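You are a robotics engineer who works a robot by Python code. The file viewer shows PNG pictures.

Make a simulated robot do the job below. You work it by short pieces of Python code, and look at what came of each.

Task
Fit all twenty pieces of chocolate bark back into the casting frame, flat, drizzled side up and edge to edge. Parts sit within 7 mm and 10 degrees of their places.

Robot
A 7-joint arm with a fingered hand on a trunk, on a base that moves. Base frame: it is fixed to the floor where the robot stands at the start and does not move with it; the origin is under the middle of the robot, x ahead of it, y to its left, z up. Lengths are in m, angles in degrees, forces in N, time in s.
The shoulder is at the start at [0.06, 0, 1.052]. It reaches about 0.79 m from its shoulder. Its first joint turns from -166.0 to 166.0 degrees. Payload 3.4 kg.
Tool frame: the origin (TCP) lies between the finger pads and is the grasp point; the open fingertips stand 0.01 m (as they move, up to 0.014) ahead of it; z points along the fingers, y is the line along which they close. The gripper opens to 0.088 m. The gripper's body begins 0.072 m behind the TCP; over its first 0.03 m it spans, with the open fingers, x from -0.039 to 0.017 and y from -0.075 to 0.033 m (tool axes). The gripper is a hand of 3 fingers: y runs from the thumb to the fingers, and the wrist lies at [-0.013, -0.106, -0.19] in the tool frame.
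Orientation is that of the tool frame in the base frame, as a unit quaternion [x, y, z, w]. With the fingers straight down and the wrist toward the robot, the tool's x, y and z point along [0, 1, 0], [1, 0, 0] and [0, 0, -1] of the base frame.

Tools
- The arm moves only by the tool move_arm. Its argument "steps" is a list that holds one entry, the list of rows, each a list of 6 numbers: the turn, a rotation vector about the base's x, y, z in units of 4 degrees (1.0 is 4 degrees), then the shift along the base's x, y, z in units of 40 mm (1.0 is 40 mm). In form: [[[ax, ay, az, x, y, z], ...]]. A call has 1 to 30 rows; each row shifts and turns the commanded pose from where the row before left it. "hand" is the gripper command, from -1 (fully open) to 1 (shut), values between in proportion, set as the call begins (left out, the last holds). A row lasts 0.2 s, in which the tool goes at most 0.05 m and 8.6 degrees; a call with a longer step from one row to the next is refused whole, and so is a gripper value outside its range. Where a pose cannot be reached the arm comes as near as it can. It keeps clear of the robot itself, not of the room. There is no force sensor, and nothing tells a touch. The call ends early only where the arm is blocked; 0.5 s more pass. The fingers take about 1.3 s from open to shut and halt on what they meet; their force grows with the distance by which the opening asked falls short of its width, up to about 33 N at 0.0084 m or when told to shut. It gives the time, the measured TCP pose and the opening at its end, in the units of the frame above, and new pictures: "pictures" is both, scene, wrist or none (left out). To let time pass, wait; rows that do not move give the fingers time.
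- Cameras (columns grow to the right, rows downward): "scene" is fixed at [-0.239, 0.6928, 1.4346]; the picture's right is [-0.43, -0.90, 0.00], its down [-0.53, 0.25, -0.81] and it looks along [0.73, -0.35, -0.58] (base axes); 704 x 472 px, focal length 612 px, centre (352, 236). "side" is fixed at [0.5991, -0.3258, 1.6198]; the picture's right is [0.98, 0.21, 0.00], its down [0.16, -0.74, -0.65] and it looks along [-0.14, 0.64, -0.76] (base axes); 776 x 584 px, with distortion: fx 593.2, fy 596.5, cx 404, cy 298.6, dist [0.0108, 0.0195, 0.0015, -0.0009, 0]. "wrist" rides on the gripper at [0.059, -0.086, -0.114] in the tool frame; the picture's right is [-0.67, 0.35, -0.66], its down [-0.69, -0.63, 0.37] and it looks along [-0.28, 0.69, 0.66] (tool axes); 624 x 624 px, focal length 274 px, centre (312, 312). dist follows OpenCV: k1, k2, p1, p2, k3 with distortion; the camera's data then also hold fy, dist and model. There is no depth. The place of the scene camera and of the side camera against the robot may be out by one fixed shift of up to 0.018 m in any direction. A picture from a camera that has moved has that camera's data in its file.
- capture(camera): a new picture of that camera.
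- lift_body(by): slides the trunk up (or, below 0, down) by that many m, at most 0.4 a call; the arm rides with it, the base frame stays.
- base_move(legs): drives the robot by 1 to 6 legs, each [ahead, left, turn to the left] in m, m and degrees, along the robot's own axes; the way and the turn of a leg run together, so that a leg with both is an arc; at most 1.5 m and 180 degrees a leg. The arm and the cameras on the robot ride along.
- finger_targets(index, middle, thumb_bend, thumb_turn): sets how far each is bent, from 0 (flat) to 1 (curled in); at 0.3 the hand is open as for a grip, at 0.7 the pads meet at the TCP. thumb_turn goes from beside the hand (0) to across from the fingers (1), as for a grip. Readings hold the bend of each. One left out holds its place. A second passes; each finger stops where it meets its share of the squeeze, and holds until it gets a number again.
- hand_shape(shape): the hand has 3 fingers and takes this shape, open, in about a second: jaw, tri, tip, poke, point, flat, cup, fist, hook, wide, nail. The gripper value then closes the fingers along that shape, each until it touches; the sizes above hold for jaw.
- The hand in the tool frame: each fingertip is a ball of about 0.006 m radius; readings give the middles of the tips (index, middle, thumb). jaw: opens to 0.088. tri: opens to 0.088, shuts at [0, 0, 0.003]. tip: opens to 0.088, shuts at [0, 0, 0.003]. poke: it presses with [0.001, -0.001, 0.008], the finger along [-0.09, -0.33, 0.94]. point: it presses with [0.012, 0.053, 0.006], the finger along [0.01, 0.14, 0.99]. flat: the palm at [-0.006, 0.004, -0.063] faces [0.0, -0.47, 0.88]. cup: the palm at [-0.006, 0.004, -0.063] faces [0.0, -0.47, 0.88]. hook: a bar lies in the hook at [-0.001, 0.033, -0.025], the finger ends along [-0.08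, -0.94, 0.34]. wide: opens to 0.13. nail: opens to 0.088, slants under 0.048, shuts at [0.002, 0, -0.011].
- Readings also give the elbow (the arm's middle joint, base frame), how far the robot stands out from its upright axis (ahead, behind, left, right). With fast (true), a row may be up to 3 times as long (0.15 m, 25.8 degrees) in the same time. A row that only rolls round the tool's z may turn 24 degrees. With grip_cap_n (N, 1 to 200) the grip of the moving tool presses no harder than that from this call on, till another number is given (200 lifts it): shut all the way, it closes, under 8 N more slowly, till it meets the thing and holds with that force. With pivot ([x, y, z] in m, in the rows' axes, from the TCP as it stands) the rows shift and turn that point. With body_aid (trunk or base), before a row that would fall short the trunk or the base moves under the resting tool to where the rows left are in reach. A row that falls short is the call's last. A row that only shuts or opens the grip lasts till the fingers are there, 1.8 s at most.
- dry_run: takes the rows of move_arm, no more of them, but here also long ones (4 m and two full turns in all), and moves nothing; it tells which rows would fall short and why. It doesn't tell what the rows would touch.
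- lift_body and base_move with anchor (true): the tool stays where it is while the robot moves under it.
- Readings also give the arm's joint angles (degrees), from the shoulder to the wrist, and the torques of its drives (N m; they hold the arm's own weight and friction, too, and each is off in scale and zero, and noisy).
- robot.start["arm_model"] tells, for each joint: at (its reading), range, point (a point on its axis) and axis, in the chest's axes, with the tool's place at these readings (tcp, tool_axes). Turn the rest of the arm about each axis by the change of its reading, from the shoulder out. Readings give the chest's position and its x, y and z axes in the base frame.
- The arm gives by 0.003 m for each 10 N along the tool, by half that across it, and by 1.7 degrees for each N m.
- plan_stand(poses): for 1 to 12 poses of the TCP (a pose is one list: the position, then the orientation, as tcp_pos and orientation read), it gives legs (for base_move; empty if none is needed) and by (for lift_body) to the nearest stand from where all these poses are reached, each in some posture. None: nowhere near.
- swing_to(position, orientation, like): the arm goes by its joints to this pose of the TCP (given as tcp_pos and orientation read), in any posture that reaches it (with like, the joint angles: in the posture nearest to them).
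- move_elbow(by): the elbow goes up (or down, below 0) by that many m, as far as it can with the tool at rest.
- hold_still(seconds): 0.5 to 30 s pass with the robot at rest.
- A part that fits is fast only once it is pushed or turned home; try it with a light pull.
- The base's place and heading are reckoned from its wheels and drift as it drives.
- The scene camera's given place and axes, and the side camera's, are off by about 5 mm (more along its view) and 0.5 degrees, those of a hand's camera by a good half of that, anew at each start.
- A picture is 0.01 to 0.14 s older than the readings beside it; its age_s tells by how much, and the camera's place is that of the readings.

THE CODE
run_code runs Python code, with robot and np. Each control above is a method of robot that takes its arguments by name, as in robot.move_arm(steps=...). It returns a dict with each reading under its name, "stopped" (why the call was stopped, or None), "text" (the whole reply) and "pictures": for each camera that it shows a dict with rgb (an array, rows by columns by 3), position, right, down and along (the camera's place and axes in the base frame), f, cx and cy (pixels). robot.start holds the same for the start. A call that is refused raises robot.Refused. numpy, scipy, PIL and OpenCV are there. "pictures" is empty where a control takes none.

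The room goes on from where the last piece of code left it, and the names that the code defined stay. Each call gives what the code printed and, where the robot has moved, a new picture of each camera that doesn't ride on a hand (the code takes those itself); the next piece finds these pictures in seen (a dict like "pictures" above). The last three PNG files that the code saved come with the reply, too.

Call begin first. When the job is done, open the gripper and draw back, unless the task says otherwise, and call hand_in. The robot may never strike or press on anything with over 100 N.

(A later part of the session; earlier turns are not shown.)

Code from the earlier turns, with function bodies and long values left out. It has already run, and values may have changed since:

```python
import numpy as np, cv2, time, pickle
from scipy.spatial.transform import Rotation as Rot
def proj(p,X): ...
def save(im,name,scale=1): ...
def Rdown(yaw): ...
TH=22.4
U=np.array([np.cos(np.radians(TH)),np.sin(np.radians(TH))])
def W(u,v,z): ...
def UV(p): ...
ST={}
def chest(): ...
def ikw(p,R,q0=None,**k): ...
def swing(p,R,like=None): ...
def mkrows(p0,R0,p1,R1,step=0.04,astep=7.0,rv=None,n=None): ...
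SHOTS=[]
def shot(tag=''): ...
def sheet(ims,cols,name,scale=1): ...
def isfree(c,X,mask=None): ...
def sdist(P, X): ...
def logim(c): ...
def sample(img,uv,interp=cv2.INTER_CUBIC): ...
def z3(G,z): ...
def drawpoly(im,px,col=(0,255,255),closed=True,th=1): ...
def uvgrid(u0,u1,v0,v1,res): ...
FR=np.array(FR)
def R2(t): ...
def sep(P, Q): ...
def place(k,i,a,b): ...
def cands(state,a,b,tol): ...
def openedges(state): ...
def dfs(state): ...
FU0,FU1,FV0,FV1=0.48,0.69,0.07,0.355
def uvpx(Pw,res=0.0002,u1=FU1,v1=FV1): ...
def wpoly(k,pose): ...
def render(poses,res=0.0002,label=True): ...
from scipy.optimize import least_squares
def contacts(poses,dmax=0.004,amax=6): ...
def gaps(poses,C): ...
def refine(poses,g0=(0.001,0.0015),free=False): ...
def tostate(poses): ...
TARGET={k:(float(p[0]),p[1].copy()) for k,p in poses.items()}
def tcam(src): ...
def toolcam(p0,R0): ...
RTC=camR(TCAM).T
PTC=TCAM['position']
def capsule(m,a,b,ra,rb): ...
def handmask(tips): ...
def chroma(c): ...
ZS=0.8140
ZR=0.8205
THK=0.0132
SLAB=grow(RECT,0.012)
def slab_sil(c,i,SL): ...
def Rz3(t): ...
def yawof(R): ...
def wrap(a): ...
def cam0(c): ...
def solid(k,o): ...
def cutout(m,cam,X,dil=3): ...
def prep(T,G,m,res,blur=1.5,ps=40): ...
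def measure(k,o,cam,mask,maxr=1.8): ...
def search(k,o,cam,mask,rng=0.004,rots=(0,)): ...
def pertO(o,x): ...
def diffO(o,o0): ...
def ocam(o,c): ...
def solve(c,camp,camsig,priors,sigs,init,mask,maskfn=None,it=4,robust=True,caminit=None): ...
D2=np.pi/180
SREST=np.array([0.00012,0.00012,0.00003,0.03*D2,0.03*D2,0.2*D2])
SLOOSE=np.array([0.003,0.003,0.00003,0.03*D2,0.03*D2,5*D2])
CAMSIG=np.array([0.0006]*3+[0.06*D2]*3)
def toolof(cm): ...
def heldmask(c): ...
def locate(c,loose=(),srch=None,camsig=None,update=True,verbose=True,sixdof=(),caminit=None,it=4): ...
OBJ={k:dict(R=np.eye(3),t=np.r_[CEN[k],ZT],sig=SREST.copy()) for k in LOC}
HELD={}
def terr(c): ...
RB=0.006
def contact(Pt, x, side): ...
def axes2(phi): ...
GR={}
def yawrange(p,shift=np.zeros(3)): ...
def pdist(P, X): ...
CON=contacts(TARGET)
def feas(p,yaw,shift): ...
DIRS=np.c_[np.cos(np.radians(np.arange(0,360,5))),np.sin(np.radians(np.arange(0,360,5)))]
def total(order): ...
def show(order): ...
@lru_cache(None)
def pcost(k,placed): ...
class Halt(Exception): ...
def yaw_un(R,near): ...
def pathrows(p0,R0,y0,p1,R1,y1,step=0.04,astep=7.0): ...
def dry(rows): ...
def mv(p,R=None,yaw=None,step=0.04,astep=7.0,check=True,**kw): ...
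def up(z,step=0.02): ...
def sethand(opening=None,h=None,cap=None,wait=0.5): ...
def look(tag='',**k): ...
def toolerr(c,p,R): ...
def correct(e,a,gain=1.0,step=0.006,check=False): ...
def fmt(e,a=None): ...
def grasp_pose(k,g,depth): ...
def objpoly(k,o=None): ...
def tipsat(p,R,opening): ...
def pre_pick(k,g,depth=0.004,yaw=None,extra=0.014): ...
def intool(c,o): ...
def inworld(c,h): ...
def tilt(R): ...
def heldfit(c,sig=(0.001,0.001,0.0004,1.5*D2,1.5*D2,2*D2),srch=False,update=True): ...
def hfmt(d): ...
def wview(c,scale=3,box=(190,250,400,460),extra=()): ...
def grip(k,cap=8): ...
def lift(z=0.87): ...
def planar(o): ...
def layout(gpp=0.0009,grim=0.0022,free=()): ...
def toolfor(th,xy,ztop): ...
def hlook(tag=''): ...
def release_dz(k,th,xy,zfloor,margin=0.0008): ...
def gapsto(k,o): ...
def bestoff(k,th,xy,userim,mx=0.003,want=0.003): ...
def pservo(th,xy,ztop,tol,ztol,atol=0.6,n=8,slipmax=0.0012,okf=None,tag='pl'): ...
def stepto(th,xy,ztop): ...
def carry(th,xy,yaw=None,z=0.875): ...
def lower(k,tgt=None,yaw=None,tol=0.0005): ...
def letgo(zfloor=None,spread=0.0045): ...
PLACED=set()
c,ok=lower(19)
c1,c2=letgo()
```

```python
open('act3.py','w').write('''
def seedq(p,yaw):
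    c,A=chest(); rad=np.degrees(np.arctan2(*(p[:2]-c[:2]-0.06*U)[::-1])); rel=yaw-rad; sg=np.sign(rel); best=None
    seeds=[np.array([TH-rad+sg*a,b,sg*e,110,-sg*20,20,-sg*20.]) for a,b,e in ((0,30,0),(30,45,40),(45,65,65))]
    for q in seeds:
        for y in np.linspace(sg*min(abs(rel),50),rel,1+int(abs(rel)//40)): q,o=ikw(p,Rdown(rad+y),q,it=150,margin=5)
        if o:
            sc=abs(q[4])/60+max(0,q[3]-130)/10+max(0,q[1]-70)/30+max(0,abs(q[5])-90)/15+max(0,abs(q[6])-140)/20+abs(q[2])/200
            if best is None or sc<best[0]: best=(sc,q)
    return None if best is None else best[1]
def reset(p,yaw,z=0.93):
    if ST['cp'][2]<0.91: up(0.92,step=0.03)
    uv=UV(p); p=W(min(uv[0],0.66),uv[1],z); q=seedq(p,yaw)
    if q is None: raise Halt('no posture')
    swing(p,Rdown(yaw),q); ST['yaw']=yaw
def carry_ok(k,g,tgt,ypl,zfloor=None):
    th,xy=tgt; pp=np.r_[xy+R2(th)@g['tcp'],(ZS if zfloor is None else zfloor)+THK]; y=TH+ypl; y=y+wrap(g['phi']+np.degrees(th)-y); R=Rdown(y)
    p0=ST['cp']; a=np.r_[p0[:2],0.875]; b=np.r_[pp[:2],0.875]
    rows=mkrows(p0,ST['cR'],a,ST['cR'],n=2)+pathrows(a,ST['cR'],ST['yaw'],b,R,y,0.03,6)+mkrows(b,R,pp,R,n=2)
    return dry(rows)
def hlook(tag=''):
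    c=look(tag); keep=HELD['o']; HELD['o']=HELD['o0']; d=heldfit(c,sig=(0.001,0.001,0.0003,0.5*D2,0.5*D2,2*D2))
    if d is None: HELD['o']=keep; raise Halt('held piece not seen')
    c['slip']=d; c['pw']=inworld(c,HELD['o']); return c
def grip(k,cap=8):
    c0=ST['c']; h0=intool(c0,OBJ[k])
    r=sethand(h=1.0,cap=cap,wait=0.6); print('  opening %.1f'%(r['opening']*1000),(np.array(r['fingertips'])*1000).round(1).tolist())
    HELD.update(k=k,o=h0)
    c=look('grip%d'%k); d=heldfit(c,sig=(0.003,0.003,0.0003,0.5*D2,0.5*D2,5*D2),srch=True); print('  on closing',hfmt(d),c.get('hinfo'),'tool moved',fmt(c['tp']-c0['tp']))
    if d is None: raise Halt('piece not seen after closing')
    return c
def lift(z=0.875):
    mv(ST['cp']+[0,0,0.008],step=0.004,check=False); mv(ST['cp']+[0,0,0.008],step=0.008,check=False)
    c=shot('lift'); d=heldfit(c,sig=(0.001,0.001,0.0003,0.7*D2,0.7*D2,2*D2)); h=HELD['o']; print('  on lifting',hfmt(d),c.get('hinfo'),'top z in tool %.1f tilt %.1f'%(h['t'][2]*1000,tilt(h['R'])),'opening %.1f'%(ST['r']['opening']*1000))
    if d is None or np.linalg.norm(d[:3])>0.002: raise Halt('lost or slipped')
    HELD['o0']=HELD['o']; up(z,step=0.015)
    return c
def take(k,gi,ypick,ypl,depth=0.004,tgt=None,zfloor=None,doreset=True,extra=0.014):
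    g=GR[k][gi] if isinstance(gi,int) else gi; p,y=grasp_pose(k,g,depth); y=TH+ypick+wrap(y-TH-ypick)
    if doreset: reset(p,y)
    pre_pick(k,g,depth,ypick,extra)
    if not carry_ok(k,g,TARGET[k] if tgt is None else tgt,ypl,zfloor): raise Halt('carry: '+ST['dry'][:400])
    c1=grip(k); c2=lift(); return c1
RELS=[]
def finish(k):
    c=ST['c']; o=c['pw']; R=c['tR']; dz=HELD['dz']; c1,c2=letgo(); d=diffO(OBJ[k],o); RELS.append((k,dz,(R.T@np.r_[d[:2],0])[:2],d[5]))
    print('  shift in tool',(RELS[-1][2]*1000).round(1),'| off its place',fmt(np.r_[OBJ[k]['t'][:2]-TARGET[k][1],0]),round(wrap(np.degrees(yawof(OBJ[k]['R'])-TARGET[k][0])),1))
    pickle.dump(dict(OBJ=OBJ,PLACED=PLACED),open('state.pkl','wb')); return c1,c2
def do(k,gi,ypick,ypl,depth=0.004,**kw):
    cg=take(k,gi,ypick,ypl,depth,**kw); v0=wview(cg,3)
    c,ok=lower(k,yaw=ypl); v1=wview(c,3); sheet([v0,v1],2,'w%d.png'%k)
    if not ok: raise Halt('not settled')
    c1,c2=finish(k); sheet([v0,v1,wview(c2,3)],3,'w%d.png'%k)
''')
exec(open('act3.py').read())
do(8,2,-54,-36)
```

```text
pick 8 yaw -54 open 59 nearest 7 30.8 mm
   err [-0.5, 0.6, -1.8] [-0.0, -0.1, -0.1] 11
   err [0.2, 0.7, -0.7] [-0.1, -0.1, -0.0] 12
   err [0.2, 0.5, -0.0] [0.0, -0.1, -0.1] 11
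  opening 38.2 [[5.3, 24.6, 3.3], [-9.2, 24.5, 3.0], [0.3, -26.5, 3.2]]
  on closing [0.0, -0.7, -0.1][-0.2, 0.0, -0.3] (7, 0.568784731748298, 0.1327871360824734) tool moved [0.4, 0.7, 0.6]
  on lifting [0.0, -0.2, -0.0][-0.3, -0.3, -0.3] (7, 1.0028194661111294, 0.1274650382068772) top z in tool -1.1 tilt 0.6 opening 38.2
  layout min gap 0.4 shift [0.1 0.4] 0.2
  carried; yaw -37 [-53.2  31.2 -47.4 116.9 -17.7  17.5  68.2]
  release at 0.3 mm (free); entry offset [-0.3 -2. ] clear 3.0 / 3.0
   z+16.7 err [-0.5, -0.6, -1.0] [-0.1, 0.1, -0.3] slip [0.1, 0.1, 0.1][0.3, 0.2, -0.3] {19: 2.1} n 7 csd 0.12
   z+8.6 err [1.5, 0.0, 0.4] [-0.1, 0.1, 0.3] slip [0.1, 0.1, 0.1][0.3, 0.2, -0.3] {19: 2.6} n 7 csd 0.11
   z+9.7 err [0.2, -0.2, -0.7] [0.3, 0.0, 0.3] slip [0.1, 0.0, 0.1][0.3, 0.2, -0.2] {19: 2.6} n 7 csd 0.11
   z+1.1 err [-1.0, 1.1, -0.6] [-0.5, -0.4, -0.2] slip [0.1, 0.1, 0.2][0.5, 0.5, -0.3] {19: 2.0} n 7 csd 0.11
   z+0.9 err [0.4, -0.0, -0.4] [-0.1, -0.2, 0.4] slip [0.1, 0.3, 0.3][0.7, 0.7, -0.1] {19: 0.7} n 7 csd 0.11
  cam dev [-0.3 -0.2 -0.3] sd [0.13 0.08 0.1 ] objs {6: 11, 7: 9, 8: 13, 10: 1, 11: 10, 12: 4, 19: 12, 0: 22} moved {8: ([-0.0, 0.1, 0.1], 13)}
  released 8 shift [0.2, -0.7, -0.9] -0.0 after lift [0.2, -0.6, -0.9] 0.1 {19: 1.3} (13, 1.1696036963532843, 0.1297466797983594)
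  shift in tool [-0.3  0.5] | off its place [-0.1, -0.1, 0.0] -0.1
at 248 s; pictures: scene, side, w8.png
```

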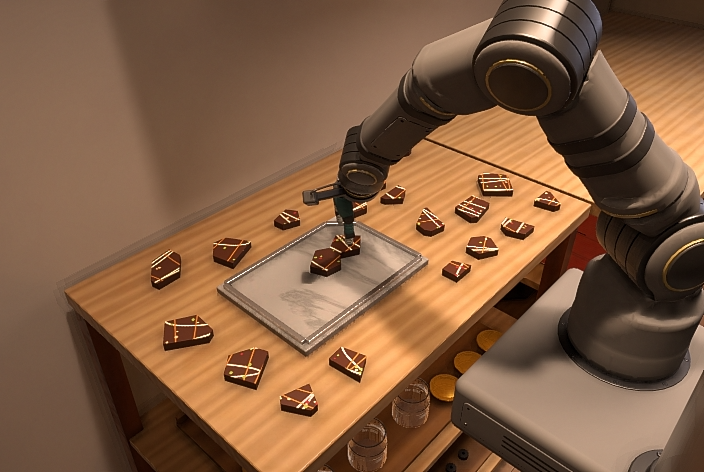

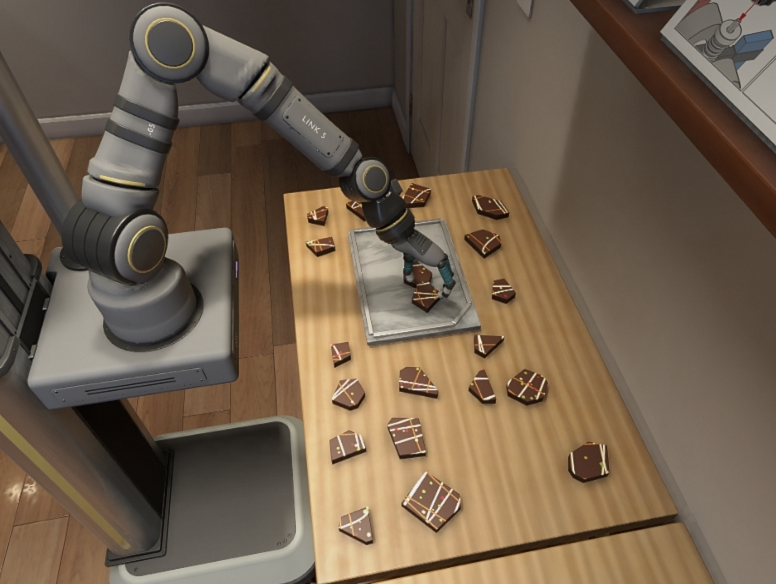

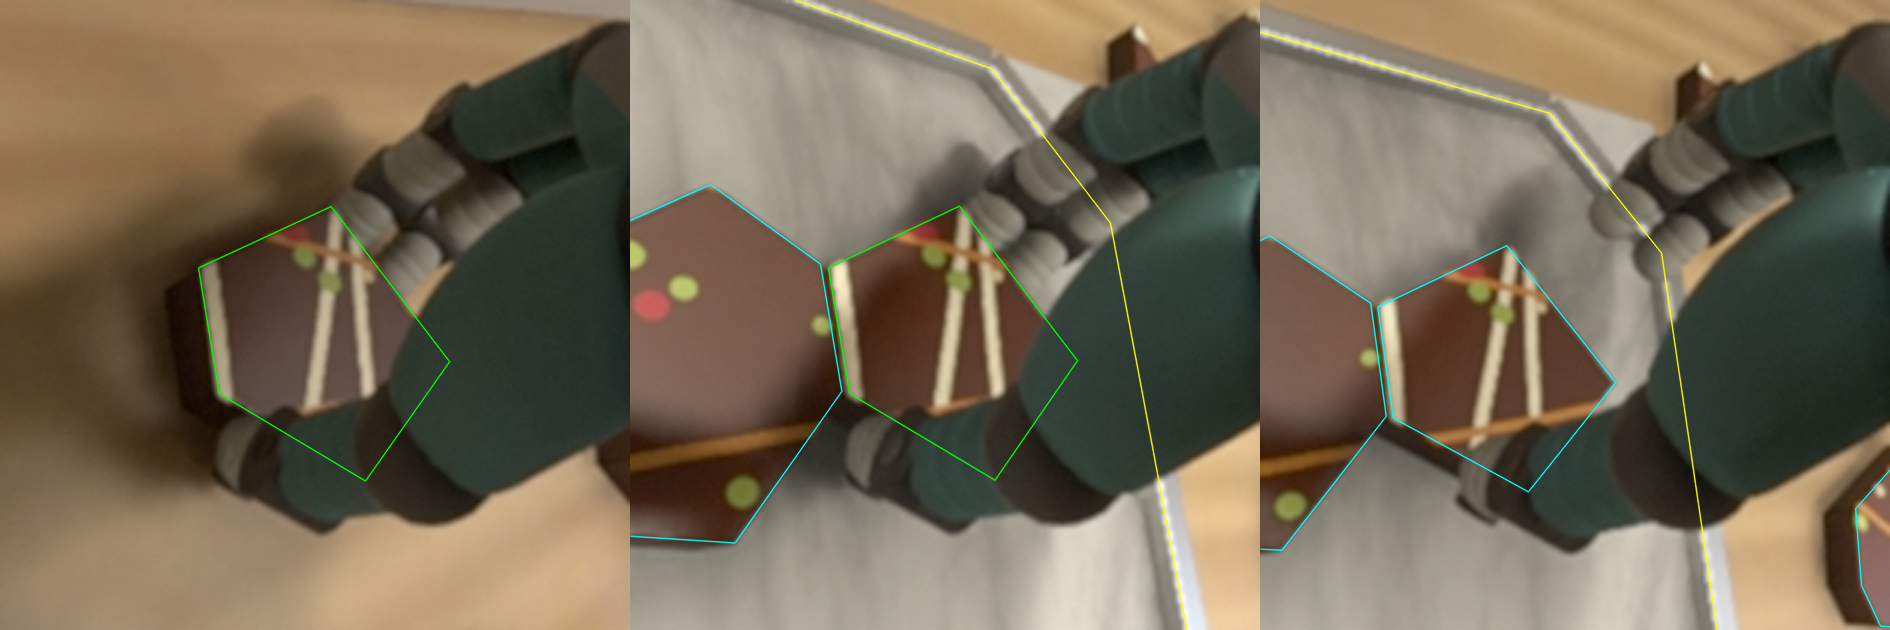

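```python
def freefit(c,k,h,tsig=0.5):
    mask=handmask(c['tips']); camp=dict(R=RTC,t=PTC); logim(c)
    cm,csd,O,sd,info=solve(c,camp,np.full(6,1e-7),{k:h},{k:np.array([0.005,0.005,0.005,tsig*D2,tsig*D2,5*D2])},{},mask,robust=False,it=5)
    return O.get(k),sd.get(k)
for k in (19,8):
    i0=[c['idx'] for c in SHOTS if c['tag']=='grip%d'%k][0]; cpre=SHOTS[i0-1]; h=intool(cpre,cpre['O'][k]); print(k,'known before closing',h['t']*1000)
    for c in SHOTS[i0-2:]:
        if c['tag']=='after': break
        o,sd=freefit(c,k,h); s_=''
        if 'tp' in c: w=inworld(c,o); s_='top z %.1f'%(w['t'][2]*1000)
        print('  ',c['tag'],(o['t']*1000).round(1),(diffO(o,h)[3:]/D2).round(1),'sd',(sd[2]*1000).round(2),s_)
```

```text
19 known before closing [-1.518   0.66   -0.6478]
   pre19 [-1.6  2.  -1.4] [-0.  -0.3 -0. ] sd 0.44 top z 814.1
   pre19 [-1.6  0.8 -0.5] [ 0. -0.  0.] sd 0.42 top z 813.8
   grip19 [-1.1  1.2 -0.9] [0.1 0.7 0.3] sd 0.49 top z 814.0
   lift [-1.1  1.1 -0.9] [0.2 0.7 0.3] sd 0.47 
   pl [-1.2  1.5 -0.5] [0.2 0.2 0.8] sd 0.52 top z 850.5
   pl [-0.9  1.3 -0.8] [ 0.3 -0.7  1.4] sd 0.52 top z 841.2
   pl [-1.   1.8 -0.3] [ 0.4 -0.6  1.3] sd 0.71 top z 841.3
   pl [-1.   1.6 -0.4] [ 0.3 -0.4  0.8] sd 0.63 top z 842.2
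   pl [-0.9  1.4 -0.6] [ 0.3 -0.4  0.8] sd 0.54 top z 842.6
   pl [-0.9  1.5 -0.6] [ 0.4 -0.4  0.8] sd 0.56 top z 835.9
   pl [-0.9  1.3 -0.8] [ 0.3 -0.4  0.8] sd 0.52 top z 829.9
   pl [-0.9  1.4 -0.6] [ 0.3 -0.4  0.8] sd 0.59 top z 827.8
   pl [-1.   1.5 -0.6] [ 0.5 -0.4  0.8] sd 0.58 top z 827.7
   pl [-1.4  2.1 -0.2] [ 0.8 -0.2  0.6] sd 0.58 top z 827.0
   rel [-0.9  1.9 -1. ] [ 0.7 -0.1  0.2] sd 0.52 top z 827.1
8 known before closing [-0.5421 -0.2216 -0.9884]
   pre8 [-0.1 -1.  -1.1] [-0.1  0.6 -0.4] sd 0.42 top z 814.8
   pre8 [-0.2 -0.8 -1.7] [-0.1  0.5 -0.3] sd 0.43 top z 814.7
   grip8 [-0.4 -1.1 -1.3] [-0.1  0.1 -0.3] sd 0.61 top z 814.9
   lift [-0.3 -1.6 -1.7] [-0.  -0.  -0.5] sd 0.6 
   pl [-0.4 -1.1 -1.1] [ 0.  -0.1 -0.7] sd 0.63 top z 848.1
   pl [-0.4 -1.1 -1. ] [ 0.  -0.  -0.7] sd 0.63 top z 843.9
   pl [-0.4 -1.1 -1. ] [ 0.  -0.  -0.7] sd 0.63 top z 835.9
   pl [-0.4 -1.2 -1.1] [ 0.  -0.  -0.6] sd 0.62 top z 837.0
   pl [-0.4 -1.1 -1. ] [ 0.  -0.  -0.8] sd 0.63 top z 829.5
   pl [-0.6 -0.7 -0.5] [ 0.   0.1 -0.8] sd 0.64 top z 827.9
   pl [-0.8 -0.3 -0. ] [ 0.   0.2 -0.6] sd 0.64 top z 827.3
   rel [-0.8 -0.5 -0.3] [-0.4  0.7 -1.1] sd 0.5 top z 827.4
at 248 s; pictures: none, as the robot has not moved
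```

```python
open('act3.py','a').write('''
def hlook(tag=''):
    c=look(tag); keep=HELD['o']; HELD['o']=HELD['o0']; d=heldfit(c,sig=(0.001,0.001,0.0001,0.4*D2,0.4*D2,2*D2))
    if d is None: HELD['o']=keep; raise Halt('held piece not seen')
    c['slip']=d; c['pw']=inworld(c,HELD['o']); return c
def grip(k,cap=8):
    c0=ST['c']; h0=intool(c0,OBJ[k]); PLACED.discard(k)
    r=sethand(h=1.0,cap=cap,wait=0.6); print('  opening %.1f'%(r['opening']*1000),(np.array(r['fingertips'])*1000).round(1).tolist())
    HELD.update(k=k,o=h0)
    c=look('grip%d'%k); dv=c['tp']-c0['tp']; dr=c['position']-c0['position']
    dz=dv[2] if c['csd'][2]<0.00022 else dr[2]
    HELD['o']=dict(R=h0['R'],t=h0['t']+[0,0,dz])
    d=heldfit(c,sig=(0.003,0.003,0.0001,0.3*D2,0.3*D2,5*D2),srch=True); print('  on closing',hfmt(d),c.get('hinfo'),'tool moved',fmt(dv),'read',fmt(dr),'csd %.2f'%(c['csd'][2]*1000))
    if d is None: raise Halt('piece not seen after closing')
    return c
def lift(z=0.875):
    mv(ST['cp']+[0,0,0.008],step=0.004,check=False); mv(ST['cp']+[0,0,0.008],step=0.008,check=False)
    c=shot('lift'); d=heldfit(c,sig=(0.001,0.001,0.00012,0.5*D2,0.5*D2,2*D2)); h=HELD['o']; print('  on lifting',hfmt(d),c.get('hinfo'),'top z in tool %.1f tilt %.1f'%(h['t'][2]*1000,tilt(h['R'])),'opening %.1f'%(ST['r']['opening']*1000))
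    if d is None or np.linalg.norm(d[:3])>0.002: raise Halt('lost or slipped')
    HELD['o0']=HELD['o']; up(z,step=0.015)
    return c
def stage(k,gi,ypick,ypl,uv=(0.55,0.29),zfloor=None,depth=0.0045,**kw):
    zf=ZS if zfloor is None else zfloor
    g=GR[k][gi] if isinstance(gi,int) else gi; th=np.radians(ypl+TH-g['phi']); xy=W(uv[0],uv[1],0)[:2]
    P=wpoly(k,(th,xy)); cl=min([sep(P,objpoly(j)) for j in OBJ if j and j!=k]+[sdist(FR,P).min() if zf>0.81 else sep(P,SLAB)]); print('staging clearance %.0f mm'%(cl*1000))
    if cl<0.006: raise Halt('no room at the staging place')
    cg=take(k,g,ypick,ypl,depth,tgt=(th,xy),zfloor=zf,**kw); v0=wview(cg,3)
    carry(th,xy,ypl); z0=zf+THK; p,R=toolfor(th,xy,z0+0.02); mv(p,R,step=0.012); hlook('st'); stepto(th,xy,z0+0.005); hlook('st')
    dz,why=release_dz(k,th,xy,zf); print('  release',round(dz*1000,1),why); stepto(th,xy,z0+dz+0.0003)
    c,ok=pservo(th,xy,z0+dz+0.0002,0.002,0.0007,2.0,tag='st'); c1,c2=letgo(zf); PLACED.discard(k)
    sheet([v0,wview(c2,3)],2,'s%d.png'%k); th=np.degrees(yawof(OBJ[k]['R']))
    print('  grips now:',[(i,int(wrap(g['phi']+th-TH)),int(g['yplace'])) for i,g in enumerate(GR[k])])
''')
exec(open('act3.py').read())
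stage(6,3,37,-70)
```

```text
staging clearance 21 mm
pick 6 yaw 38 open 69 nearest slab 23.4 mm
   err [0.7, 1.8, 0.3] [-0.0, -0.0, -0.1] 6
   err [-0.8, 0.0, -0.3] [-0.0, 0.0, -0.0] 6
  opening 47.5 [[5.4, 24.2, 4.4], [-9.3, 28.7, 3.3], [-0.3, -33.3, 2.9]]
  on closing [-1.3, -3.2, 0.0][0.0, -0.0, -0.2] (5, 0.4059293073206261, 0.2766932349725716) tool moved [-0.1, 0.1, -0.2] read [-0.1, 0.0, -0.2] csd 0.11
  on lifting [0.4, -0.3, 0.0][0.2, 0.0, 1.1] (5, 0.3380306968243718, 0.2680605539728963) top z in tool -1.4 tilt 0.2 opening 44.0
  carried; yaw -69 [-82.6  56.6 -64.1  97.7  14.2  57.9  91.4]
  release 0.3 free
   z+0.7 err [-0.6, 0.0, -0.2] [0.4, -0.3, -0.0] slip [-0.6, -0.5, -0.0][-0.1, 0.2, -0.6] {} n 5 csd 0.17
  cam dev [0.  0.  0.7] sd [0.18 0.15 0.15] objs {2: 2, 5: 9, 6: 10, 8: 2, 19: 6, 0: 7} moved {6: ([0.0, 0.1, 0.0], 10), 8: ([0.2, -1.1, -0.3], 2)}
  released 6 shift [-0.3, -0.2, -0.7] 0.1 after lift [-0.3, -0.1, -0.7] 0.1 {} (10, 1.2609221306310023, 0.1427897093463271)
  grips now: [(0, 4, -91), (1, -175, 88), (2, 110, 14), (3, -69, -165), (4, 80, -15), (5, -85, 178), (6, -103, 160)]
at 275 s; pictures: scene, side, s6.png
```

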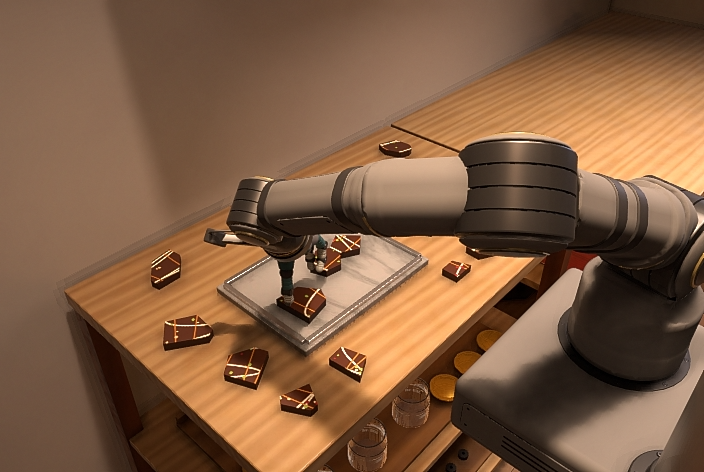

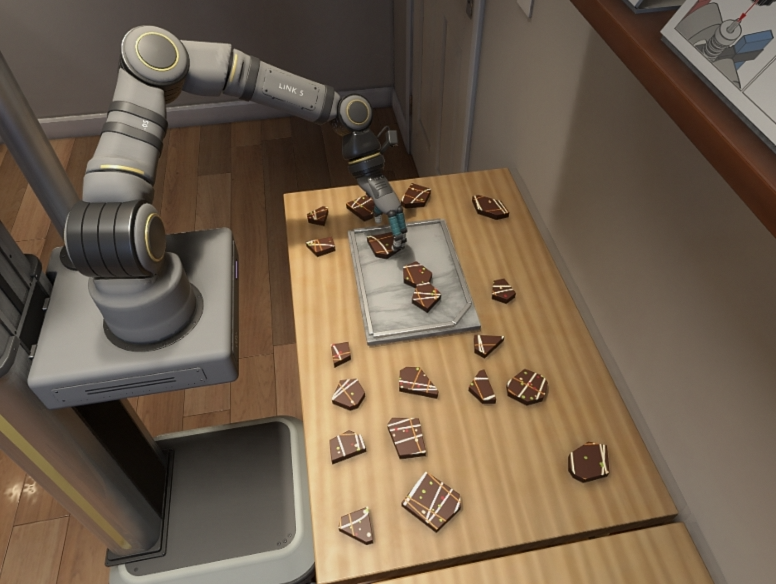

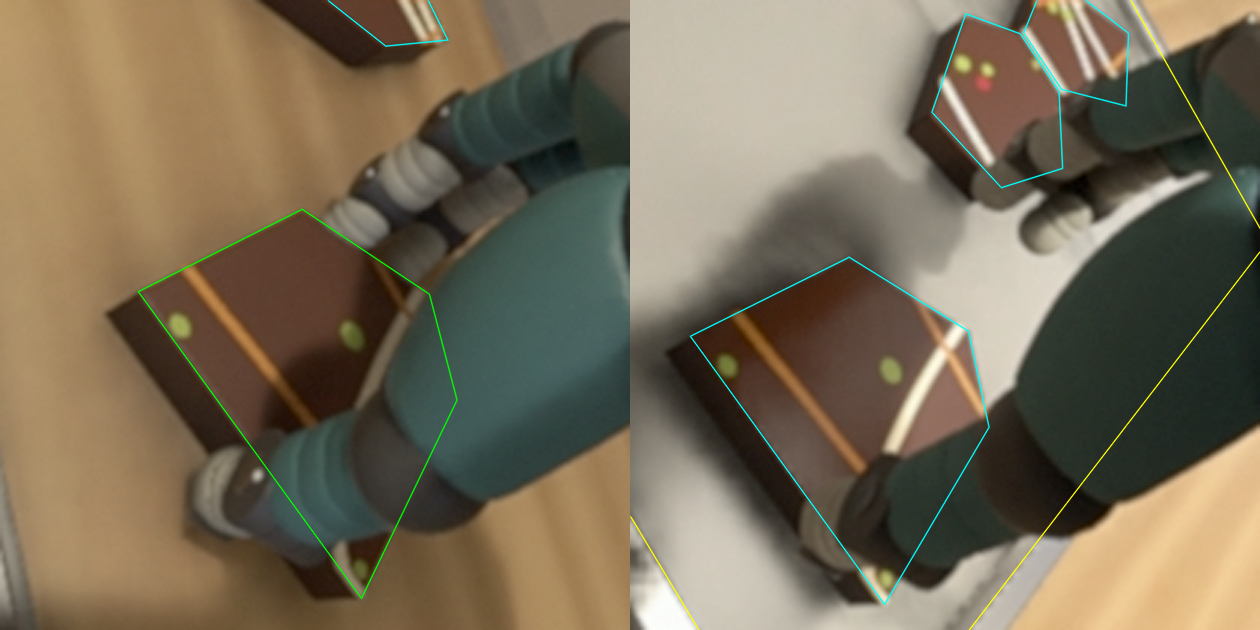

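```python
src=open('act3.py').read().replace("r=sethand(h=1.0,cap=cap,wait=0.6)","r=sethand(h=1.0,cap=cap,wait=1.5)"); open('act3.py','w').write(src); _R=RELS; exec(src); RELS=_R
do(6,0,4,-91)
```

```text
pick 6 yaw 4 open 72 nearest 19 50.1 mm
   err [-0.2, -0.0, 0.2] [-0.4, 0.1, -0.4] 9
  opening 51.9 [[4.5, 33.9, 3.6], [-10.0, 31.6, 3.5], [0.9, -32.5, 2.1]]
  on closing [0.0, 1.8, -0.0][-0.2, -0.0, 0.8] (8, 1.0657557080720546, 0.20961171324546957) tool moved [-0.2, 0.4, -0.3] read [-0.2, 0.4, -0.2] csd 0.09
  on lifting [0.0, 0.0, -0.0][-0.2, -0.2, 0.0] (7, 0.6493004531159157, 0.17614247061750415) top z in tool -1.6 tilt 0.5 opening 51.9
  layout min gap 0.4 shift [ 0.3 -0.6] 0.2
  carried; yaw -90 [-56.   72.3 -71.2  75.6  29.5  70.9  86.8]
  release at 0.3 mm (free); entry offset [ 3.  -0.4] clear 3.0 / 0.9
   z+15.8 err [-0.4, 0.1, -0.1] [0.1, -0.3, 0.1] slip [0.4, -0.3, 0.0][0.0, 0.3, 0.7] {8: 3.5, 19: 5.1, 'rim': -1.9} n 8 csd 0.19
   z+8.4 err [-2.7, 0.2, 0.6] [-0.5, -0.1, -0.6] slip [0.2, -0.3, 0.0][0.2, 0.4, 0.4] {8: 3.0, 19: 4.8, 'rim': -2.1} n 8 csd 0.18
   z+9.2 err [0.8, 0.6, -0.2] [0.1, 0.3, -1.0] slip [-0.1, -0.1, -0.0][0.4, 0.5, -0.4] {8: -0.4, 19: 2.0, 'rim': 1.2} n 8 csd 0.18
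   z+9.5 err [-0.9, -0.3, -0.5] [0.2, -0.2, 0.3] slip [0.0, -0.2, -0.0][0.2, 0.3, -0.2] {8: 2.0, 19: 3.1, 'rim': 0.1} n 8 csd 0.18
   z+8.6 err [0.3, 0.1, 0.4] [-0.0, 0.4, 0.5] slip [0.2, -0.2, 0.0][0.2, 0.3, -0.0] {8: 0.8, 19: 2.3, 'rim': 1.2} n 8 csd 0.18
   z-0.1 err [-0.2, 0.7, 0.6] [0.6, -0.2, 0.1] slip [-0.0, -0.2, 0.0][0.0, 0.3, 0.4] {8: 0.6, 19: 2.5, 'rim': 1.2} n 8 csd 0.18
   z-0.3 err [-0.3, 0.3, 0.8] [0.2, -0.1, 0.2] slip [0.1, -0.1, 0.0][0.0, 0.2, 0.4] {8: 1.0, 19: 2.4, 'rim': 1.1} n 8 csd 0.18
   z+0.2 err [-0.3, -0.1, 0.3] [-0.5, -0.4, 0.1] slip [0.0, -0.2, 0.0][0.2, 0.1, 0.8] {8: 1.1, 19: 2.2, 'rim': 1.1} n 8 csd 0.18
  cam dev [-1.1 -0.7 -0.4] sd [0.2  0.14 0.15] objs {6: 10, 7: 9, 8: 2, 9: 6, 19: 11, 0: 15} moved {6: ([-0.0, 0.1, -0.0], 10), 8: ([-0.8, 0.5, 0.6], 2)}
  released 6 shift [0.0, 0.4, -0.2] -0.1 after lift [0.0, 0.6, -0.2] -0.1 {8: 1.4, 19: 2.0, 'rim': 1.1} (10, 0.6340714322887979, 0.1987701951746937)
  shift in tool [ 0.  -0.6] | off its place [0.6, 0.1, 0.0] -0.1
at 302 s; pictures: scene, side, w6.png
```

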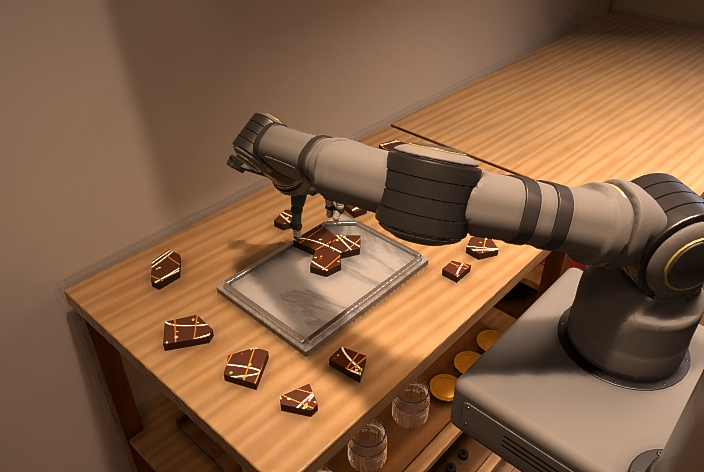

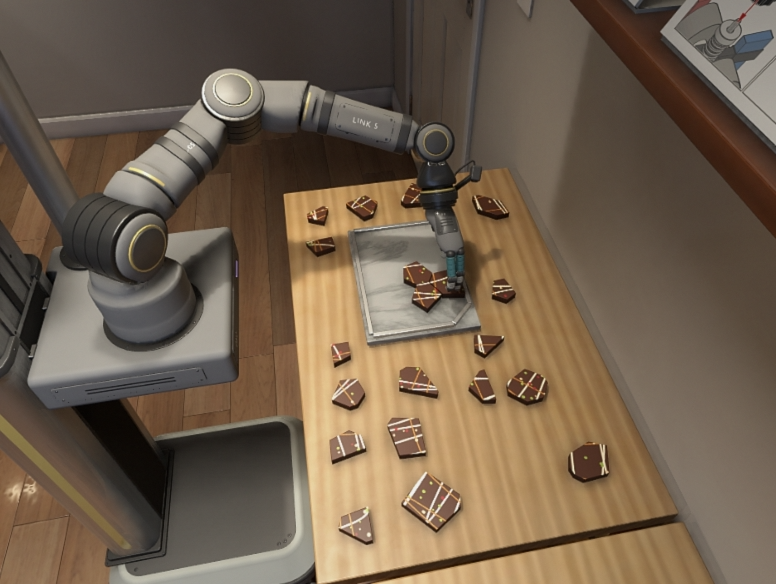

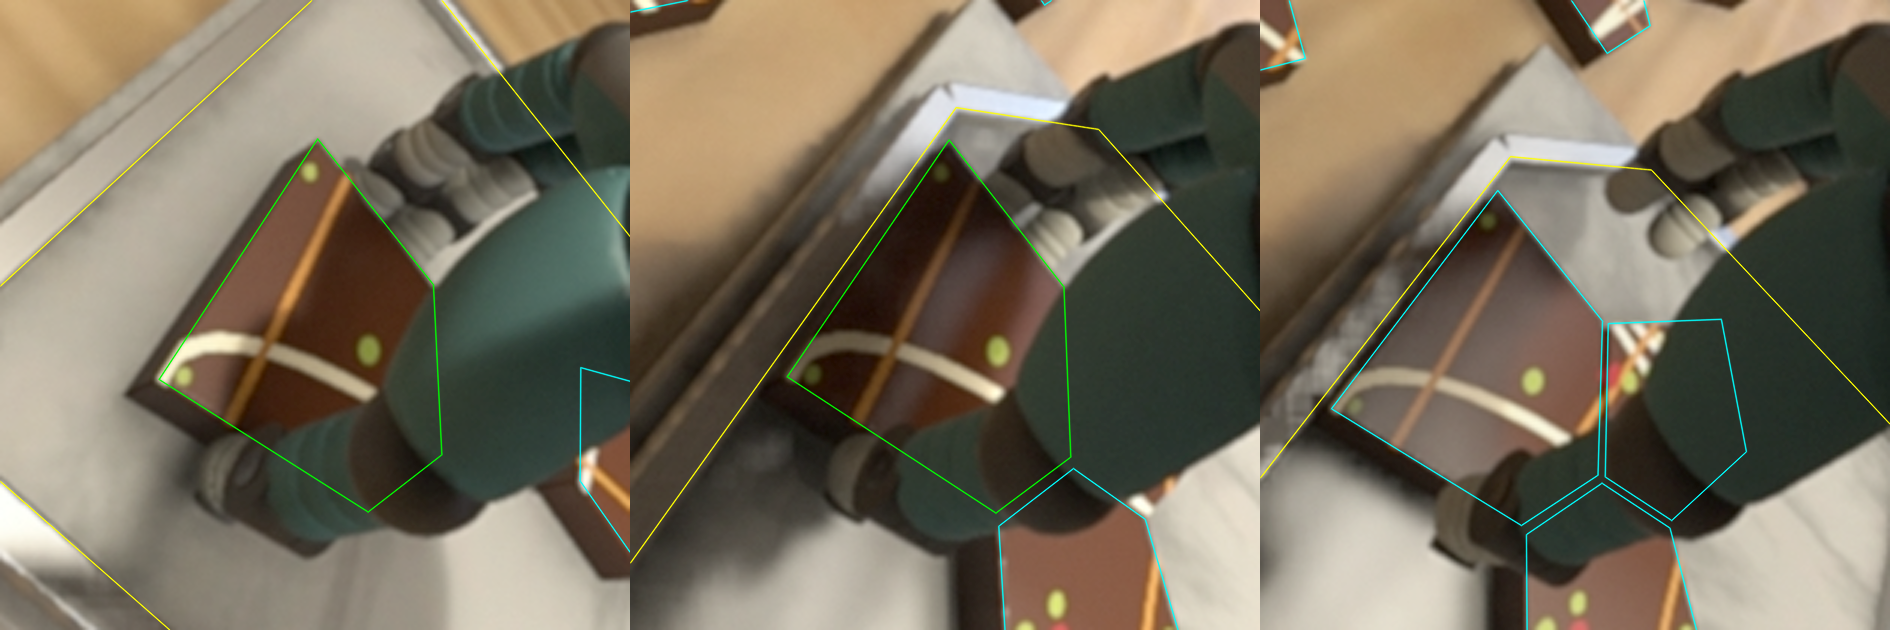

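```python
open('act4.py','w').write('''
def offs():
    return {k:(np.r_[UV(OBJ[k]['t'][:2]-TARGET[k][1])*1000,wrap(np.degrees(yawof(OBJ[k]['R'])-TARGET[k][0]))].round(1).tolist()) for k in sorted(PLACED)}
def topview(cs,res=0.00025,draw=True):
    G=uvgrid(FU0,FU1,FV0,FV1,res); X=z3(G,ZS+THK); acc=0;ws=1e-9
    for c in cs:
        cam=c['cam']; fr=isfree(cam,X,handmask(c['tips'])); d=np.linalg.norm(X-cam['position'],axis=-1)
        w=cv2.GaussianBlur(cv2.erode(fr.astype(np.uint8),np.ones((15,15))).astype(np.float32),(0,0),3)*fr/d**16*1e-10
        acc=acc+sample(c['rgb'],proj(cam,X))*w[...,None]; ws=ws+w
    im=(255*(np.clip(acc/ws[...,None],0,255)/255)**0.75).astype(np.uint8).copy()
    if draw:
        for k in PLACED: drawpoly(im,uvpx(objpoly(k),res),(0,255,255)); cv2.putText(im,str(k),tuple((uvpx(OBJ[k]['t'],res)+[-12,8]).astype(int).tolist()),0,0.6,(0,255,255),2)
        drawpoly(im,uvpx(FR,res),(255,255,0))
    return im
def survey(views=((0.60,0.10,0),(0.60,0.21,0)),z=0.90,name='top.png'):
    cs=[]
    for i,(u,v,dy) in enumerate(views):
        if i==0 and abs(ST['yaw']-TH-dy)>60: reset(W(u,v,0),TH+dy)
        if ST['cp'][2]<0.87: up(0.88)
        try: mv(W(u,v,z),yaw=TH+dy)
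        except Halt as e:
            if 'not reachable' not in str(e): raise
            reset(W(u,v,0),TH+dy); mv(W(u,v,z),yaw=TH+dy)
        if i==0:
            for k in PLACED: OBJ[k]['sig']=SREST*np.array([4,4,1,1,1,3])
        cs.append(look('survey',verbose=True,it=5))
    save(topview(cs),name); print('off',offs())
    ps={k:planar(OBJ[k]) for k in PLACED}; C=[c for c in CON if c[0] in PLACED and (c[2]==0 or c[2] in PLACED)]
    print('gaps',{(c[0],c[2]):(g*1000).round(1).tolist() for c,g in zip(C,gaps(ps,C))}); return cs
''')
exec(open('act4.py').read())
cs=survey(((0.62,0.08,0),(0.62,0.17,-20)))
```

```text
cam dev [-0.2  0.4 -1.5] sd [0.15 0.08 0.11] objs {4: 15, 6: 13, 7: 9, 8: 14, 9: 6, 12: 13, 13: 6, 16: 1, 18: 1, 19: 9, 0: 16} moved {6: ([0.9, 0.6, -0.0], 13), 8: ([-0.5, 1.4, 0.1], 14), 19: ([0.9, 0.6, -0.1], 9)}
  cam dev [-0.5 -0.5 -0.1] sd [0.14 0.1  0.1 ] objs {4: 13, 6: 13, 7: 9, 8: 8, 12: 12, 19: 11, 0: 22} moved {6: ([-0.1, -0.4, 0.0], 13)}
off {6: [1.3, 0.3, -0.0], 8: [0.0, 0.1, -0.2], 19: [0.2, 0.2, 0.5]}
gaps {(6, 0): [0.4, 0.4], (6, 19): [2.0, 1.9], (6, 8): [2.3, 2.3], (8, 19): [1.3, 1.4]}
at 308 s; pictures: scene, side, top.png
```

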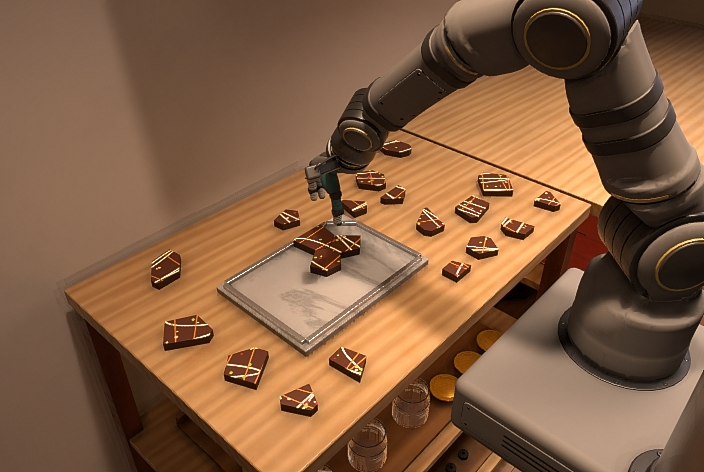

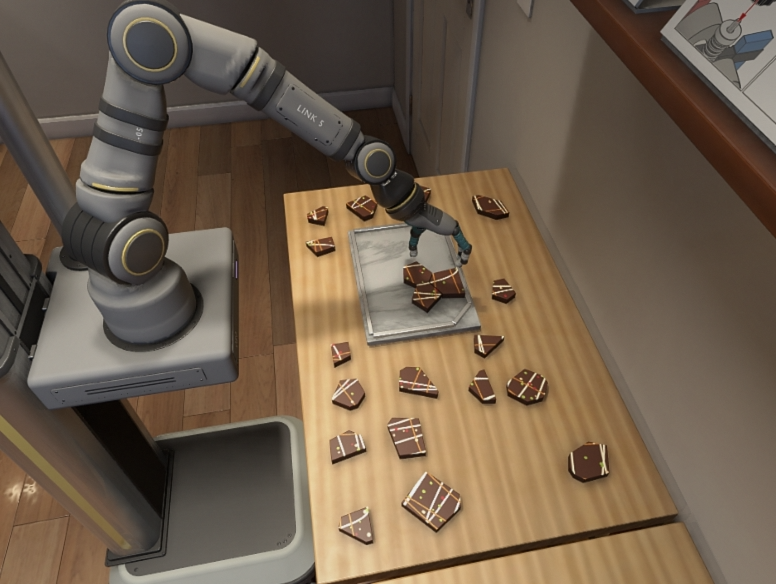

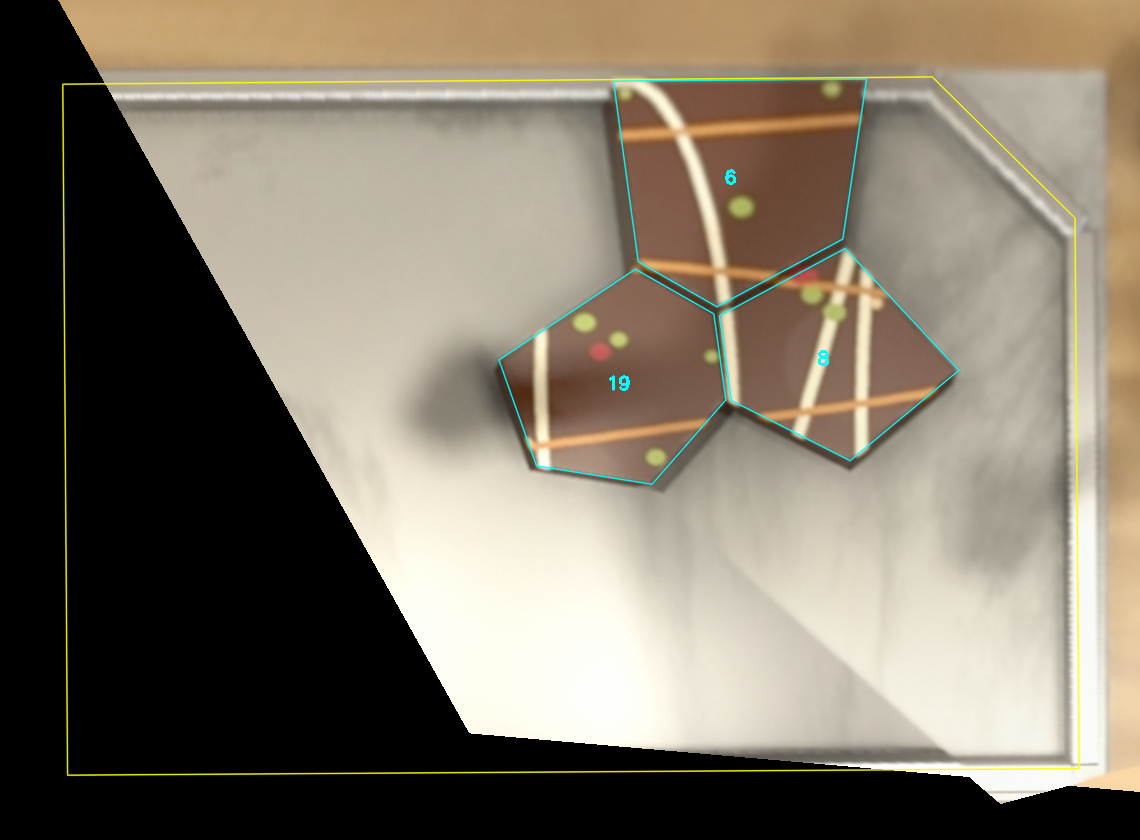

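```python
def multifit(k,cs,o0,zfree=True,tiltfree=False,it=4):
    o=dict(R=o0['R'].copy(),t=o0['t'].copy())
    for t in range(it):
        M=[]
        for c in cs:
            ob=measure(k,o,c['cam2'] if 'cam2' in c else c['cam'],c['mask'])
            if len(ob)>=3: M.append((c['cam2'] if 'cam2' in c else c['cam'],np.array([x[0] for x in ob]),np.array([x[1] for x in ob]),np.array([x[2] for x in ob])))
        ix=[0,1,5]+([2] if zfree else [])+([3,4] if tiltfree else [])
        def f(x):
            d=np.zeros(6);d[ix]=x*1e-3; p=pertO(o,d)
            return np.concatenate([np.einsum('nij,nj->ni',Wm,proj(cam,P@p['R'].T+p['t'])-uv).ravel() for cam,P,uv,Wm in M])
        s_=least_squares(f,np.zeros(len(ix)),loss='cauchy',f_scale=2); d=np.zeros(6);d[ix]=s_.x*1e-3; o=pertO(o,d)
    return o,len(M),np.median(np.abs(s_.fun))
i19=[c['idx'] for c in SHOTS if c['tag']=='after'][0]
use=[c for c in SHOTS[i19:] if c['tag'] in('after','survey','pre6') and 19 in c.get('O',{})]
for c in use:
    c['mask']=handmask(c['tips']); R,p=cam0(c)
    pri={k:OBJ[k] for k in OBJ if k not in (19,8,6)}; 
    def mf(k,cam,O):
        m=c['mask'].copy()
        if k==0:
            for j in (19,8,6):
                if j in c['O']: cutout(m,cam,solid(j,c['O'][j]),10)
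        return m
    cm,csd,_,_,info=solve(c,dict(R=R,t=p),CAMSIG,pri,{k:pri[k]['sig'] for k in pri},{},c['mask'],mf); c['cam2']=ocam(cm,c)
    o,_,_=multifit(19,[c],OBJ[19],zfree=False); print(c['idx'],c['tag'],'cam',UV(cm['t']),(csd[:3]*1000).round(2),'19 at',(UV(o['t'][:2]-TARGET[19][1])*1000).round(2))
for zf in (False,True):
    o,n,m=multifit(19,use,OBJ[19],zf); print(o['t'],n,m)
```

```text
120 after cam [0.4861 0.1854] [0.1  0.1  0.08] 19 at [0.52 0.41]
136 after cam [0.5656 0.2471] [0.16 0.09 0.16] 19 at [0.16 0.02]
147 after cam [0.5804 0.3903] [0.18 0.17 0.15] 19 at [ 0.13 -0.75]
148 pre6 cam [0.4591 0.3423] [0.12 0.12 0.1 ] 19 at [ 0.66 -0.5 ]
149 pre6 cam [0.4596 0.3426] [0.12 0.11 0.1 ] 19 at [ 0.78 -0.62]
150 pre6 cam [0.4582 0.3408] [0.11 0.11 0.09] 19 at [ 0.9  -0.82]
164 after cam [0.7013 0.2604] [0.23 0.16 0.17] 19 at [-0.61  0.01]
165 survey cam [0.5328 0.1375] [0.15 0.08 0.12] 19 at [0.29 0.57]
166 survey cam [0.5579 0.2528] [0.15 0.11 0.1 ] 19 at [0.18 0.12]
[0.4734 0.4118 0.8272] 9 1.4612957504972233
[0.4731 0.4118 0.828 ] 9 0.4331273120797289
at 308 s; pictures: none, as the robot has not moved
```

```python
THK=0.014; ZTAB=0.800
for k in PLACED: OBJ[k]['t'][2]=ZS+THK; OBJ[k]['sig']=SLOOSE.copy()
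for c in cs: locate(c,it=5)
print(offs())
do(3,2,39,-14,depth=0.0035)
```

```text
cam dev [-0.2  0.5 -1.5] sd [0.15 0.08 0.11] objs {4: 15, 6: 13, 7: 9, 8: 14, 9: 6, 12: 13, 13: 6, 16: 1, 18: 1, 19: 9, 0: 16} moved {6: ([-0.4, 0.2, -0.1], 13)}
  cam dev [-0.6 -0.5 -0.1] sd [0.14 0.1  0.09] objs {4: 13, 6: 13, 7: 9, 8: 8, 12: 12, 19: 11, 0: 22} moved {}
{6: [1.0, 0.6, -0.1], 8: [-0.2, 0.4, -0.2], 19: [0.0, 0.3, 0.7]}
pick 3 yaw 40 open 85 nearest 2 39.4 mm
   err [0.0, 1.2, 0.4] [-0.1, 0.0, 0.1] 13
   err [0.7, -0.1, 0.4] [0.0, -0.1, 0.1] 10
  opening 62.3 [[4.6, 34.7, 3.1], [-8.3, 38.7, 2.8], [0.0, -36.2, 3.0]]
  on closing [-1.2, 0.4, -0.0][-0.1, 0.3, 0.1] (10, 0.4815798806059851, 0.2203934816846897) tool moved [-0.2, 0.2, -0.0] read [-0.1, 0.2, 0.0] csd 0.20
  on lifting [-0.4, -0.1, -0.0][0.0, 1.0, -0.6] (10, 0.49870053109266843, 0.2184243866266819) top z in tool -0.9 tilt 1.2 opening 62.0
  layout min gap 0.6 shift [-0.2  0.2] 0.1
  carried; yaw -15 [-53.5  36.  -42.7 108.    4.9  13.9  33.2]
  release at 4.2 mm (rim); entry offset [-0.4  3. ] clear 1.9 / 1.9
   z+17.0 err [0.5, 0.5, -0.5] [-0.1, 0.1, -0.2] slip [0.1, -0.2, 0.0][0.2, 0.5, 0.3] {19: 1.3, 6: 3.3, 'rim': 2.8} n 10 csd 0.11
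   z+17.0 err [0.7, 0.2, -0.5] [-0.1, 0.1, -0.1] slip [0.1, -0.2, 0.0][0.2, 0.5, 0.3] {19: 1.3, 6: 3.7, 'rim': 3.1} n 10 csd 0.11
   z+16.8 err [0.4, 0.1, -0.3] [-0.1, 0.1, 0.2] slip [0.1, -0.2, 0.0][0.2, 0.5, 0.3] {19: 1.5, 6: 3.6, 'rim': 2.6} n 10 csd 0.11
   z+8.6 err [-0.9, -0.2, 0.4] [-0.0, 0.1, 0.3] slip [0.1, -0.2, 0.0][0.2, 0.5, 0.3] {19: 2.7, 6: 3.7, 'rim': 1.3} n 10 csd 0.10
   z+8.0 err [-0.2, 0.2, 1.0] [1.5, 0.4, -1.0] slip [-0.2, 0.1, 0.0][-0.1, -0.7, -0.6] {19: 1.9, 6: 3.2, 'rim': 1.8} n 10 csd 0.10
   z+8.7 err [1.4, -0.1, 0.3] [-0.2, -0.4, 0.2] slip [-0.1, 0.1, 0.0][-0.0, -0.7, -0.3] {19: 1.0, 6: 4.0, 'rim': 3.6} n 10 csd 0.11
   z+9.2 err [0.8, -0.0, -0.2] [-0.0, 0.0, 0.1] slip [-0.1, 0.1, 0.0][-0.0, -0.7, -0.3] {19: 1.5, 6: 3.9, 'rim': 3.1} n 10 csd 0.10
   z+8.7 err [-0.5, 0.6, 0.3] [0.0, 0.1, 0.1] slip [-0.1, 0.1, 0.0][-0.0, -0.7, -0.3] {19: 2.3, 6: 3.0, 'rim': 1.7} n 10 csd 0.11
   z+8.7 err [-0.7, -0.7, 0.3] [-0.1, 0.1, 1.1] slip [0.4, -0.0, 0.0][-0.0, -0.5, 0.7] {19: 3.0, 6: 3.9, 'rim': 1.1} n 10 csd 0.10
   z+9.2 err [-0.6, 0.1, -0.2] [0.1, 0.1, -0.2] slip [0.2, 0.0, 0.0][-0.0, -0.7, 0.4] {19: 2.8, 6: 3.6, 'rim': 1.7} n 10 csd 0.11
   z+5.7 err [-0.1, -2.0, -1.3] [-0.1, -0.0, -0.8] slip [0.0, 0.1, 0.0][0.0, -0.5, -0.0] {19: 1.9, 6: 2.5, 'rim': 1.6} n 10 csd 0.10
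   z+4.3 err [0.2, -0.6, 0.1] [-0.1, 0.1, 0.0] slip [0.0, 0.1, 0.0][-0.0, -0.4, -0.1] {19: 1.1, 6: 1.4, 'rim': 2.1} n 10 csd 0.10
   z+4.2 err [0.4, -0.5, 0.2] [-0.1, 0.1, 0.1] slip [0.0, 0.1, 0.0][0.0, -0.5, -0.1] {19: 0.9, 6: 1.2, 'rim': 2.3} n 10 csd 0.10
   z+4.7 err [-0.1, 0.8, -0.2] [-0.1, 0.1, 0.1] slip [-0.0, 0.1, 0.0][0.0, -0.4, -0.0] {19: 0.6, 6: -0.1, 'rim': 1.8} n 10 csd 0.10
   z+4.5 err [0.2, 0.6, -0.1] [-0.1, 0.1, 0.1] slip [-0.0, 0.1, 0.0][0.0, -0.5, -0.1] {19: 0.6, 6: 0.3, 'rim': 2.2} n 10 csd 0.10
   z+4.0 err [0.5, -0.2, 0.4] [-0.1, 0.1, 0.1] slip [-0.0, 0.1, 0.0][0.0, -0.4, -0.1] {19: 0.9, 6: 1.0, 'rim': 2.4} n 10 csd 0.10
   z+4.5 err [-0.8, 0.4, -0.0] [-0.1, 0.0, 0.1] slip [-0.0, 0.1, 0.0][0.0, -0.4, -0.1] {19: 1.6, 6: 0.3, 'rim': 1.1} n 10 csd 0.10
   z+4.0 err [-0.1, 0.3, 0.4] [-0.1, 0.0, 0.1] slip [-0.0, 0.1, 0.0][0.0, -0.4, -0.0] {19: 1.0, 6: 0.5, 'rim': 1.8} n 10 csd 0.10
  cam dev [-0.1  0.3 -0.2] sd [0.12 0.08 0.1 ] objs {3: 14, 4: 17, 6: 1, 8: 14, 12: 3, 19: 7, 0: 23} moved {3: ([-0.1, 0.0, 0.1], 14)}
  released 3 shift [-0.6, -0.7, -4.0] -0.2 after lift [-0.7, -0.7, -4.0] -0.1 {19: 0.3, 6: -0.1, 'rim': 2.5} (14, 1.1889518652492412, 0.13786734741161386)
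  shift in tool [-0.8 -0.5] | off its place [-0.8, -0.8, 0.0] -0.1
at 340 s; pictures: scene, side, w3.png
```

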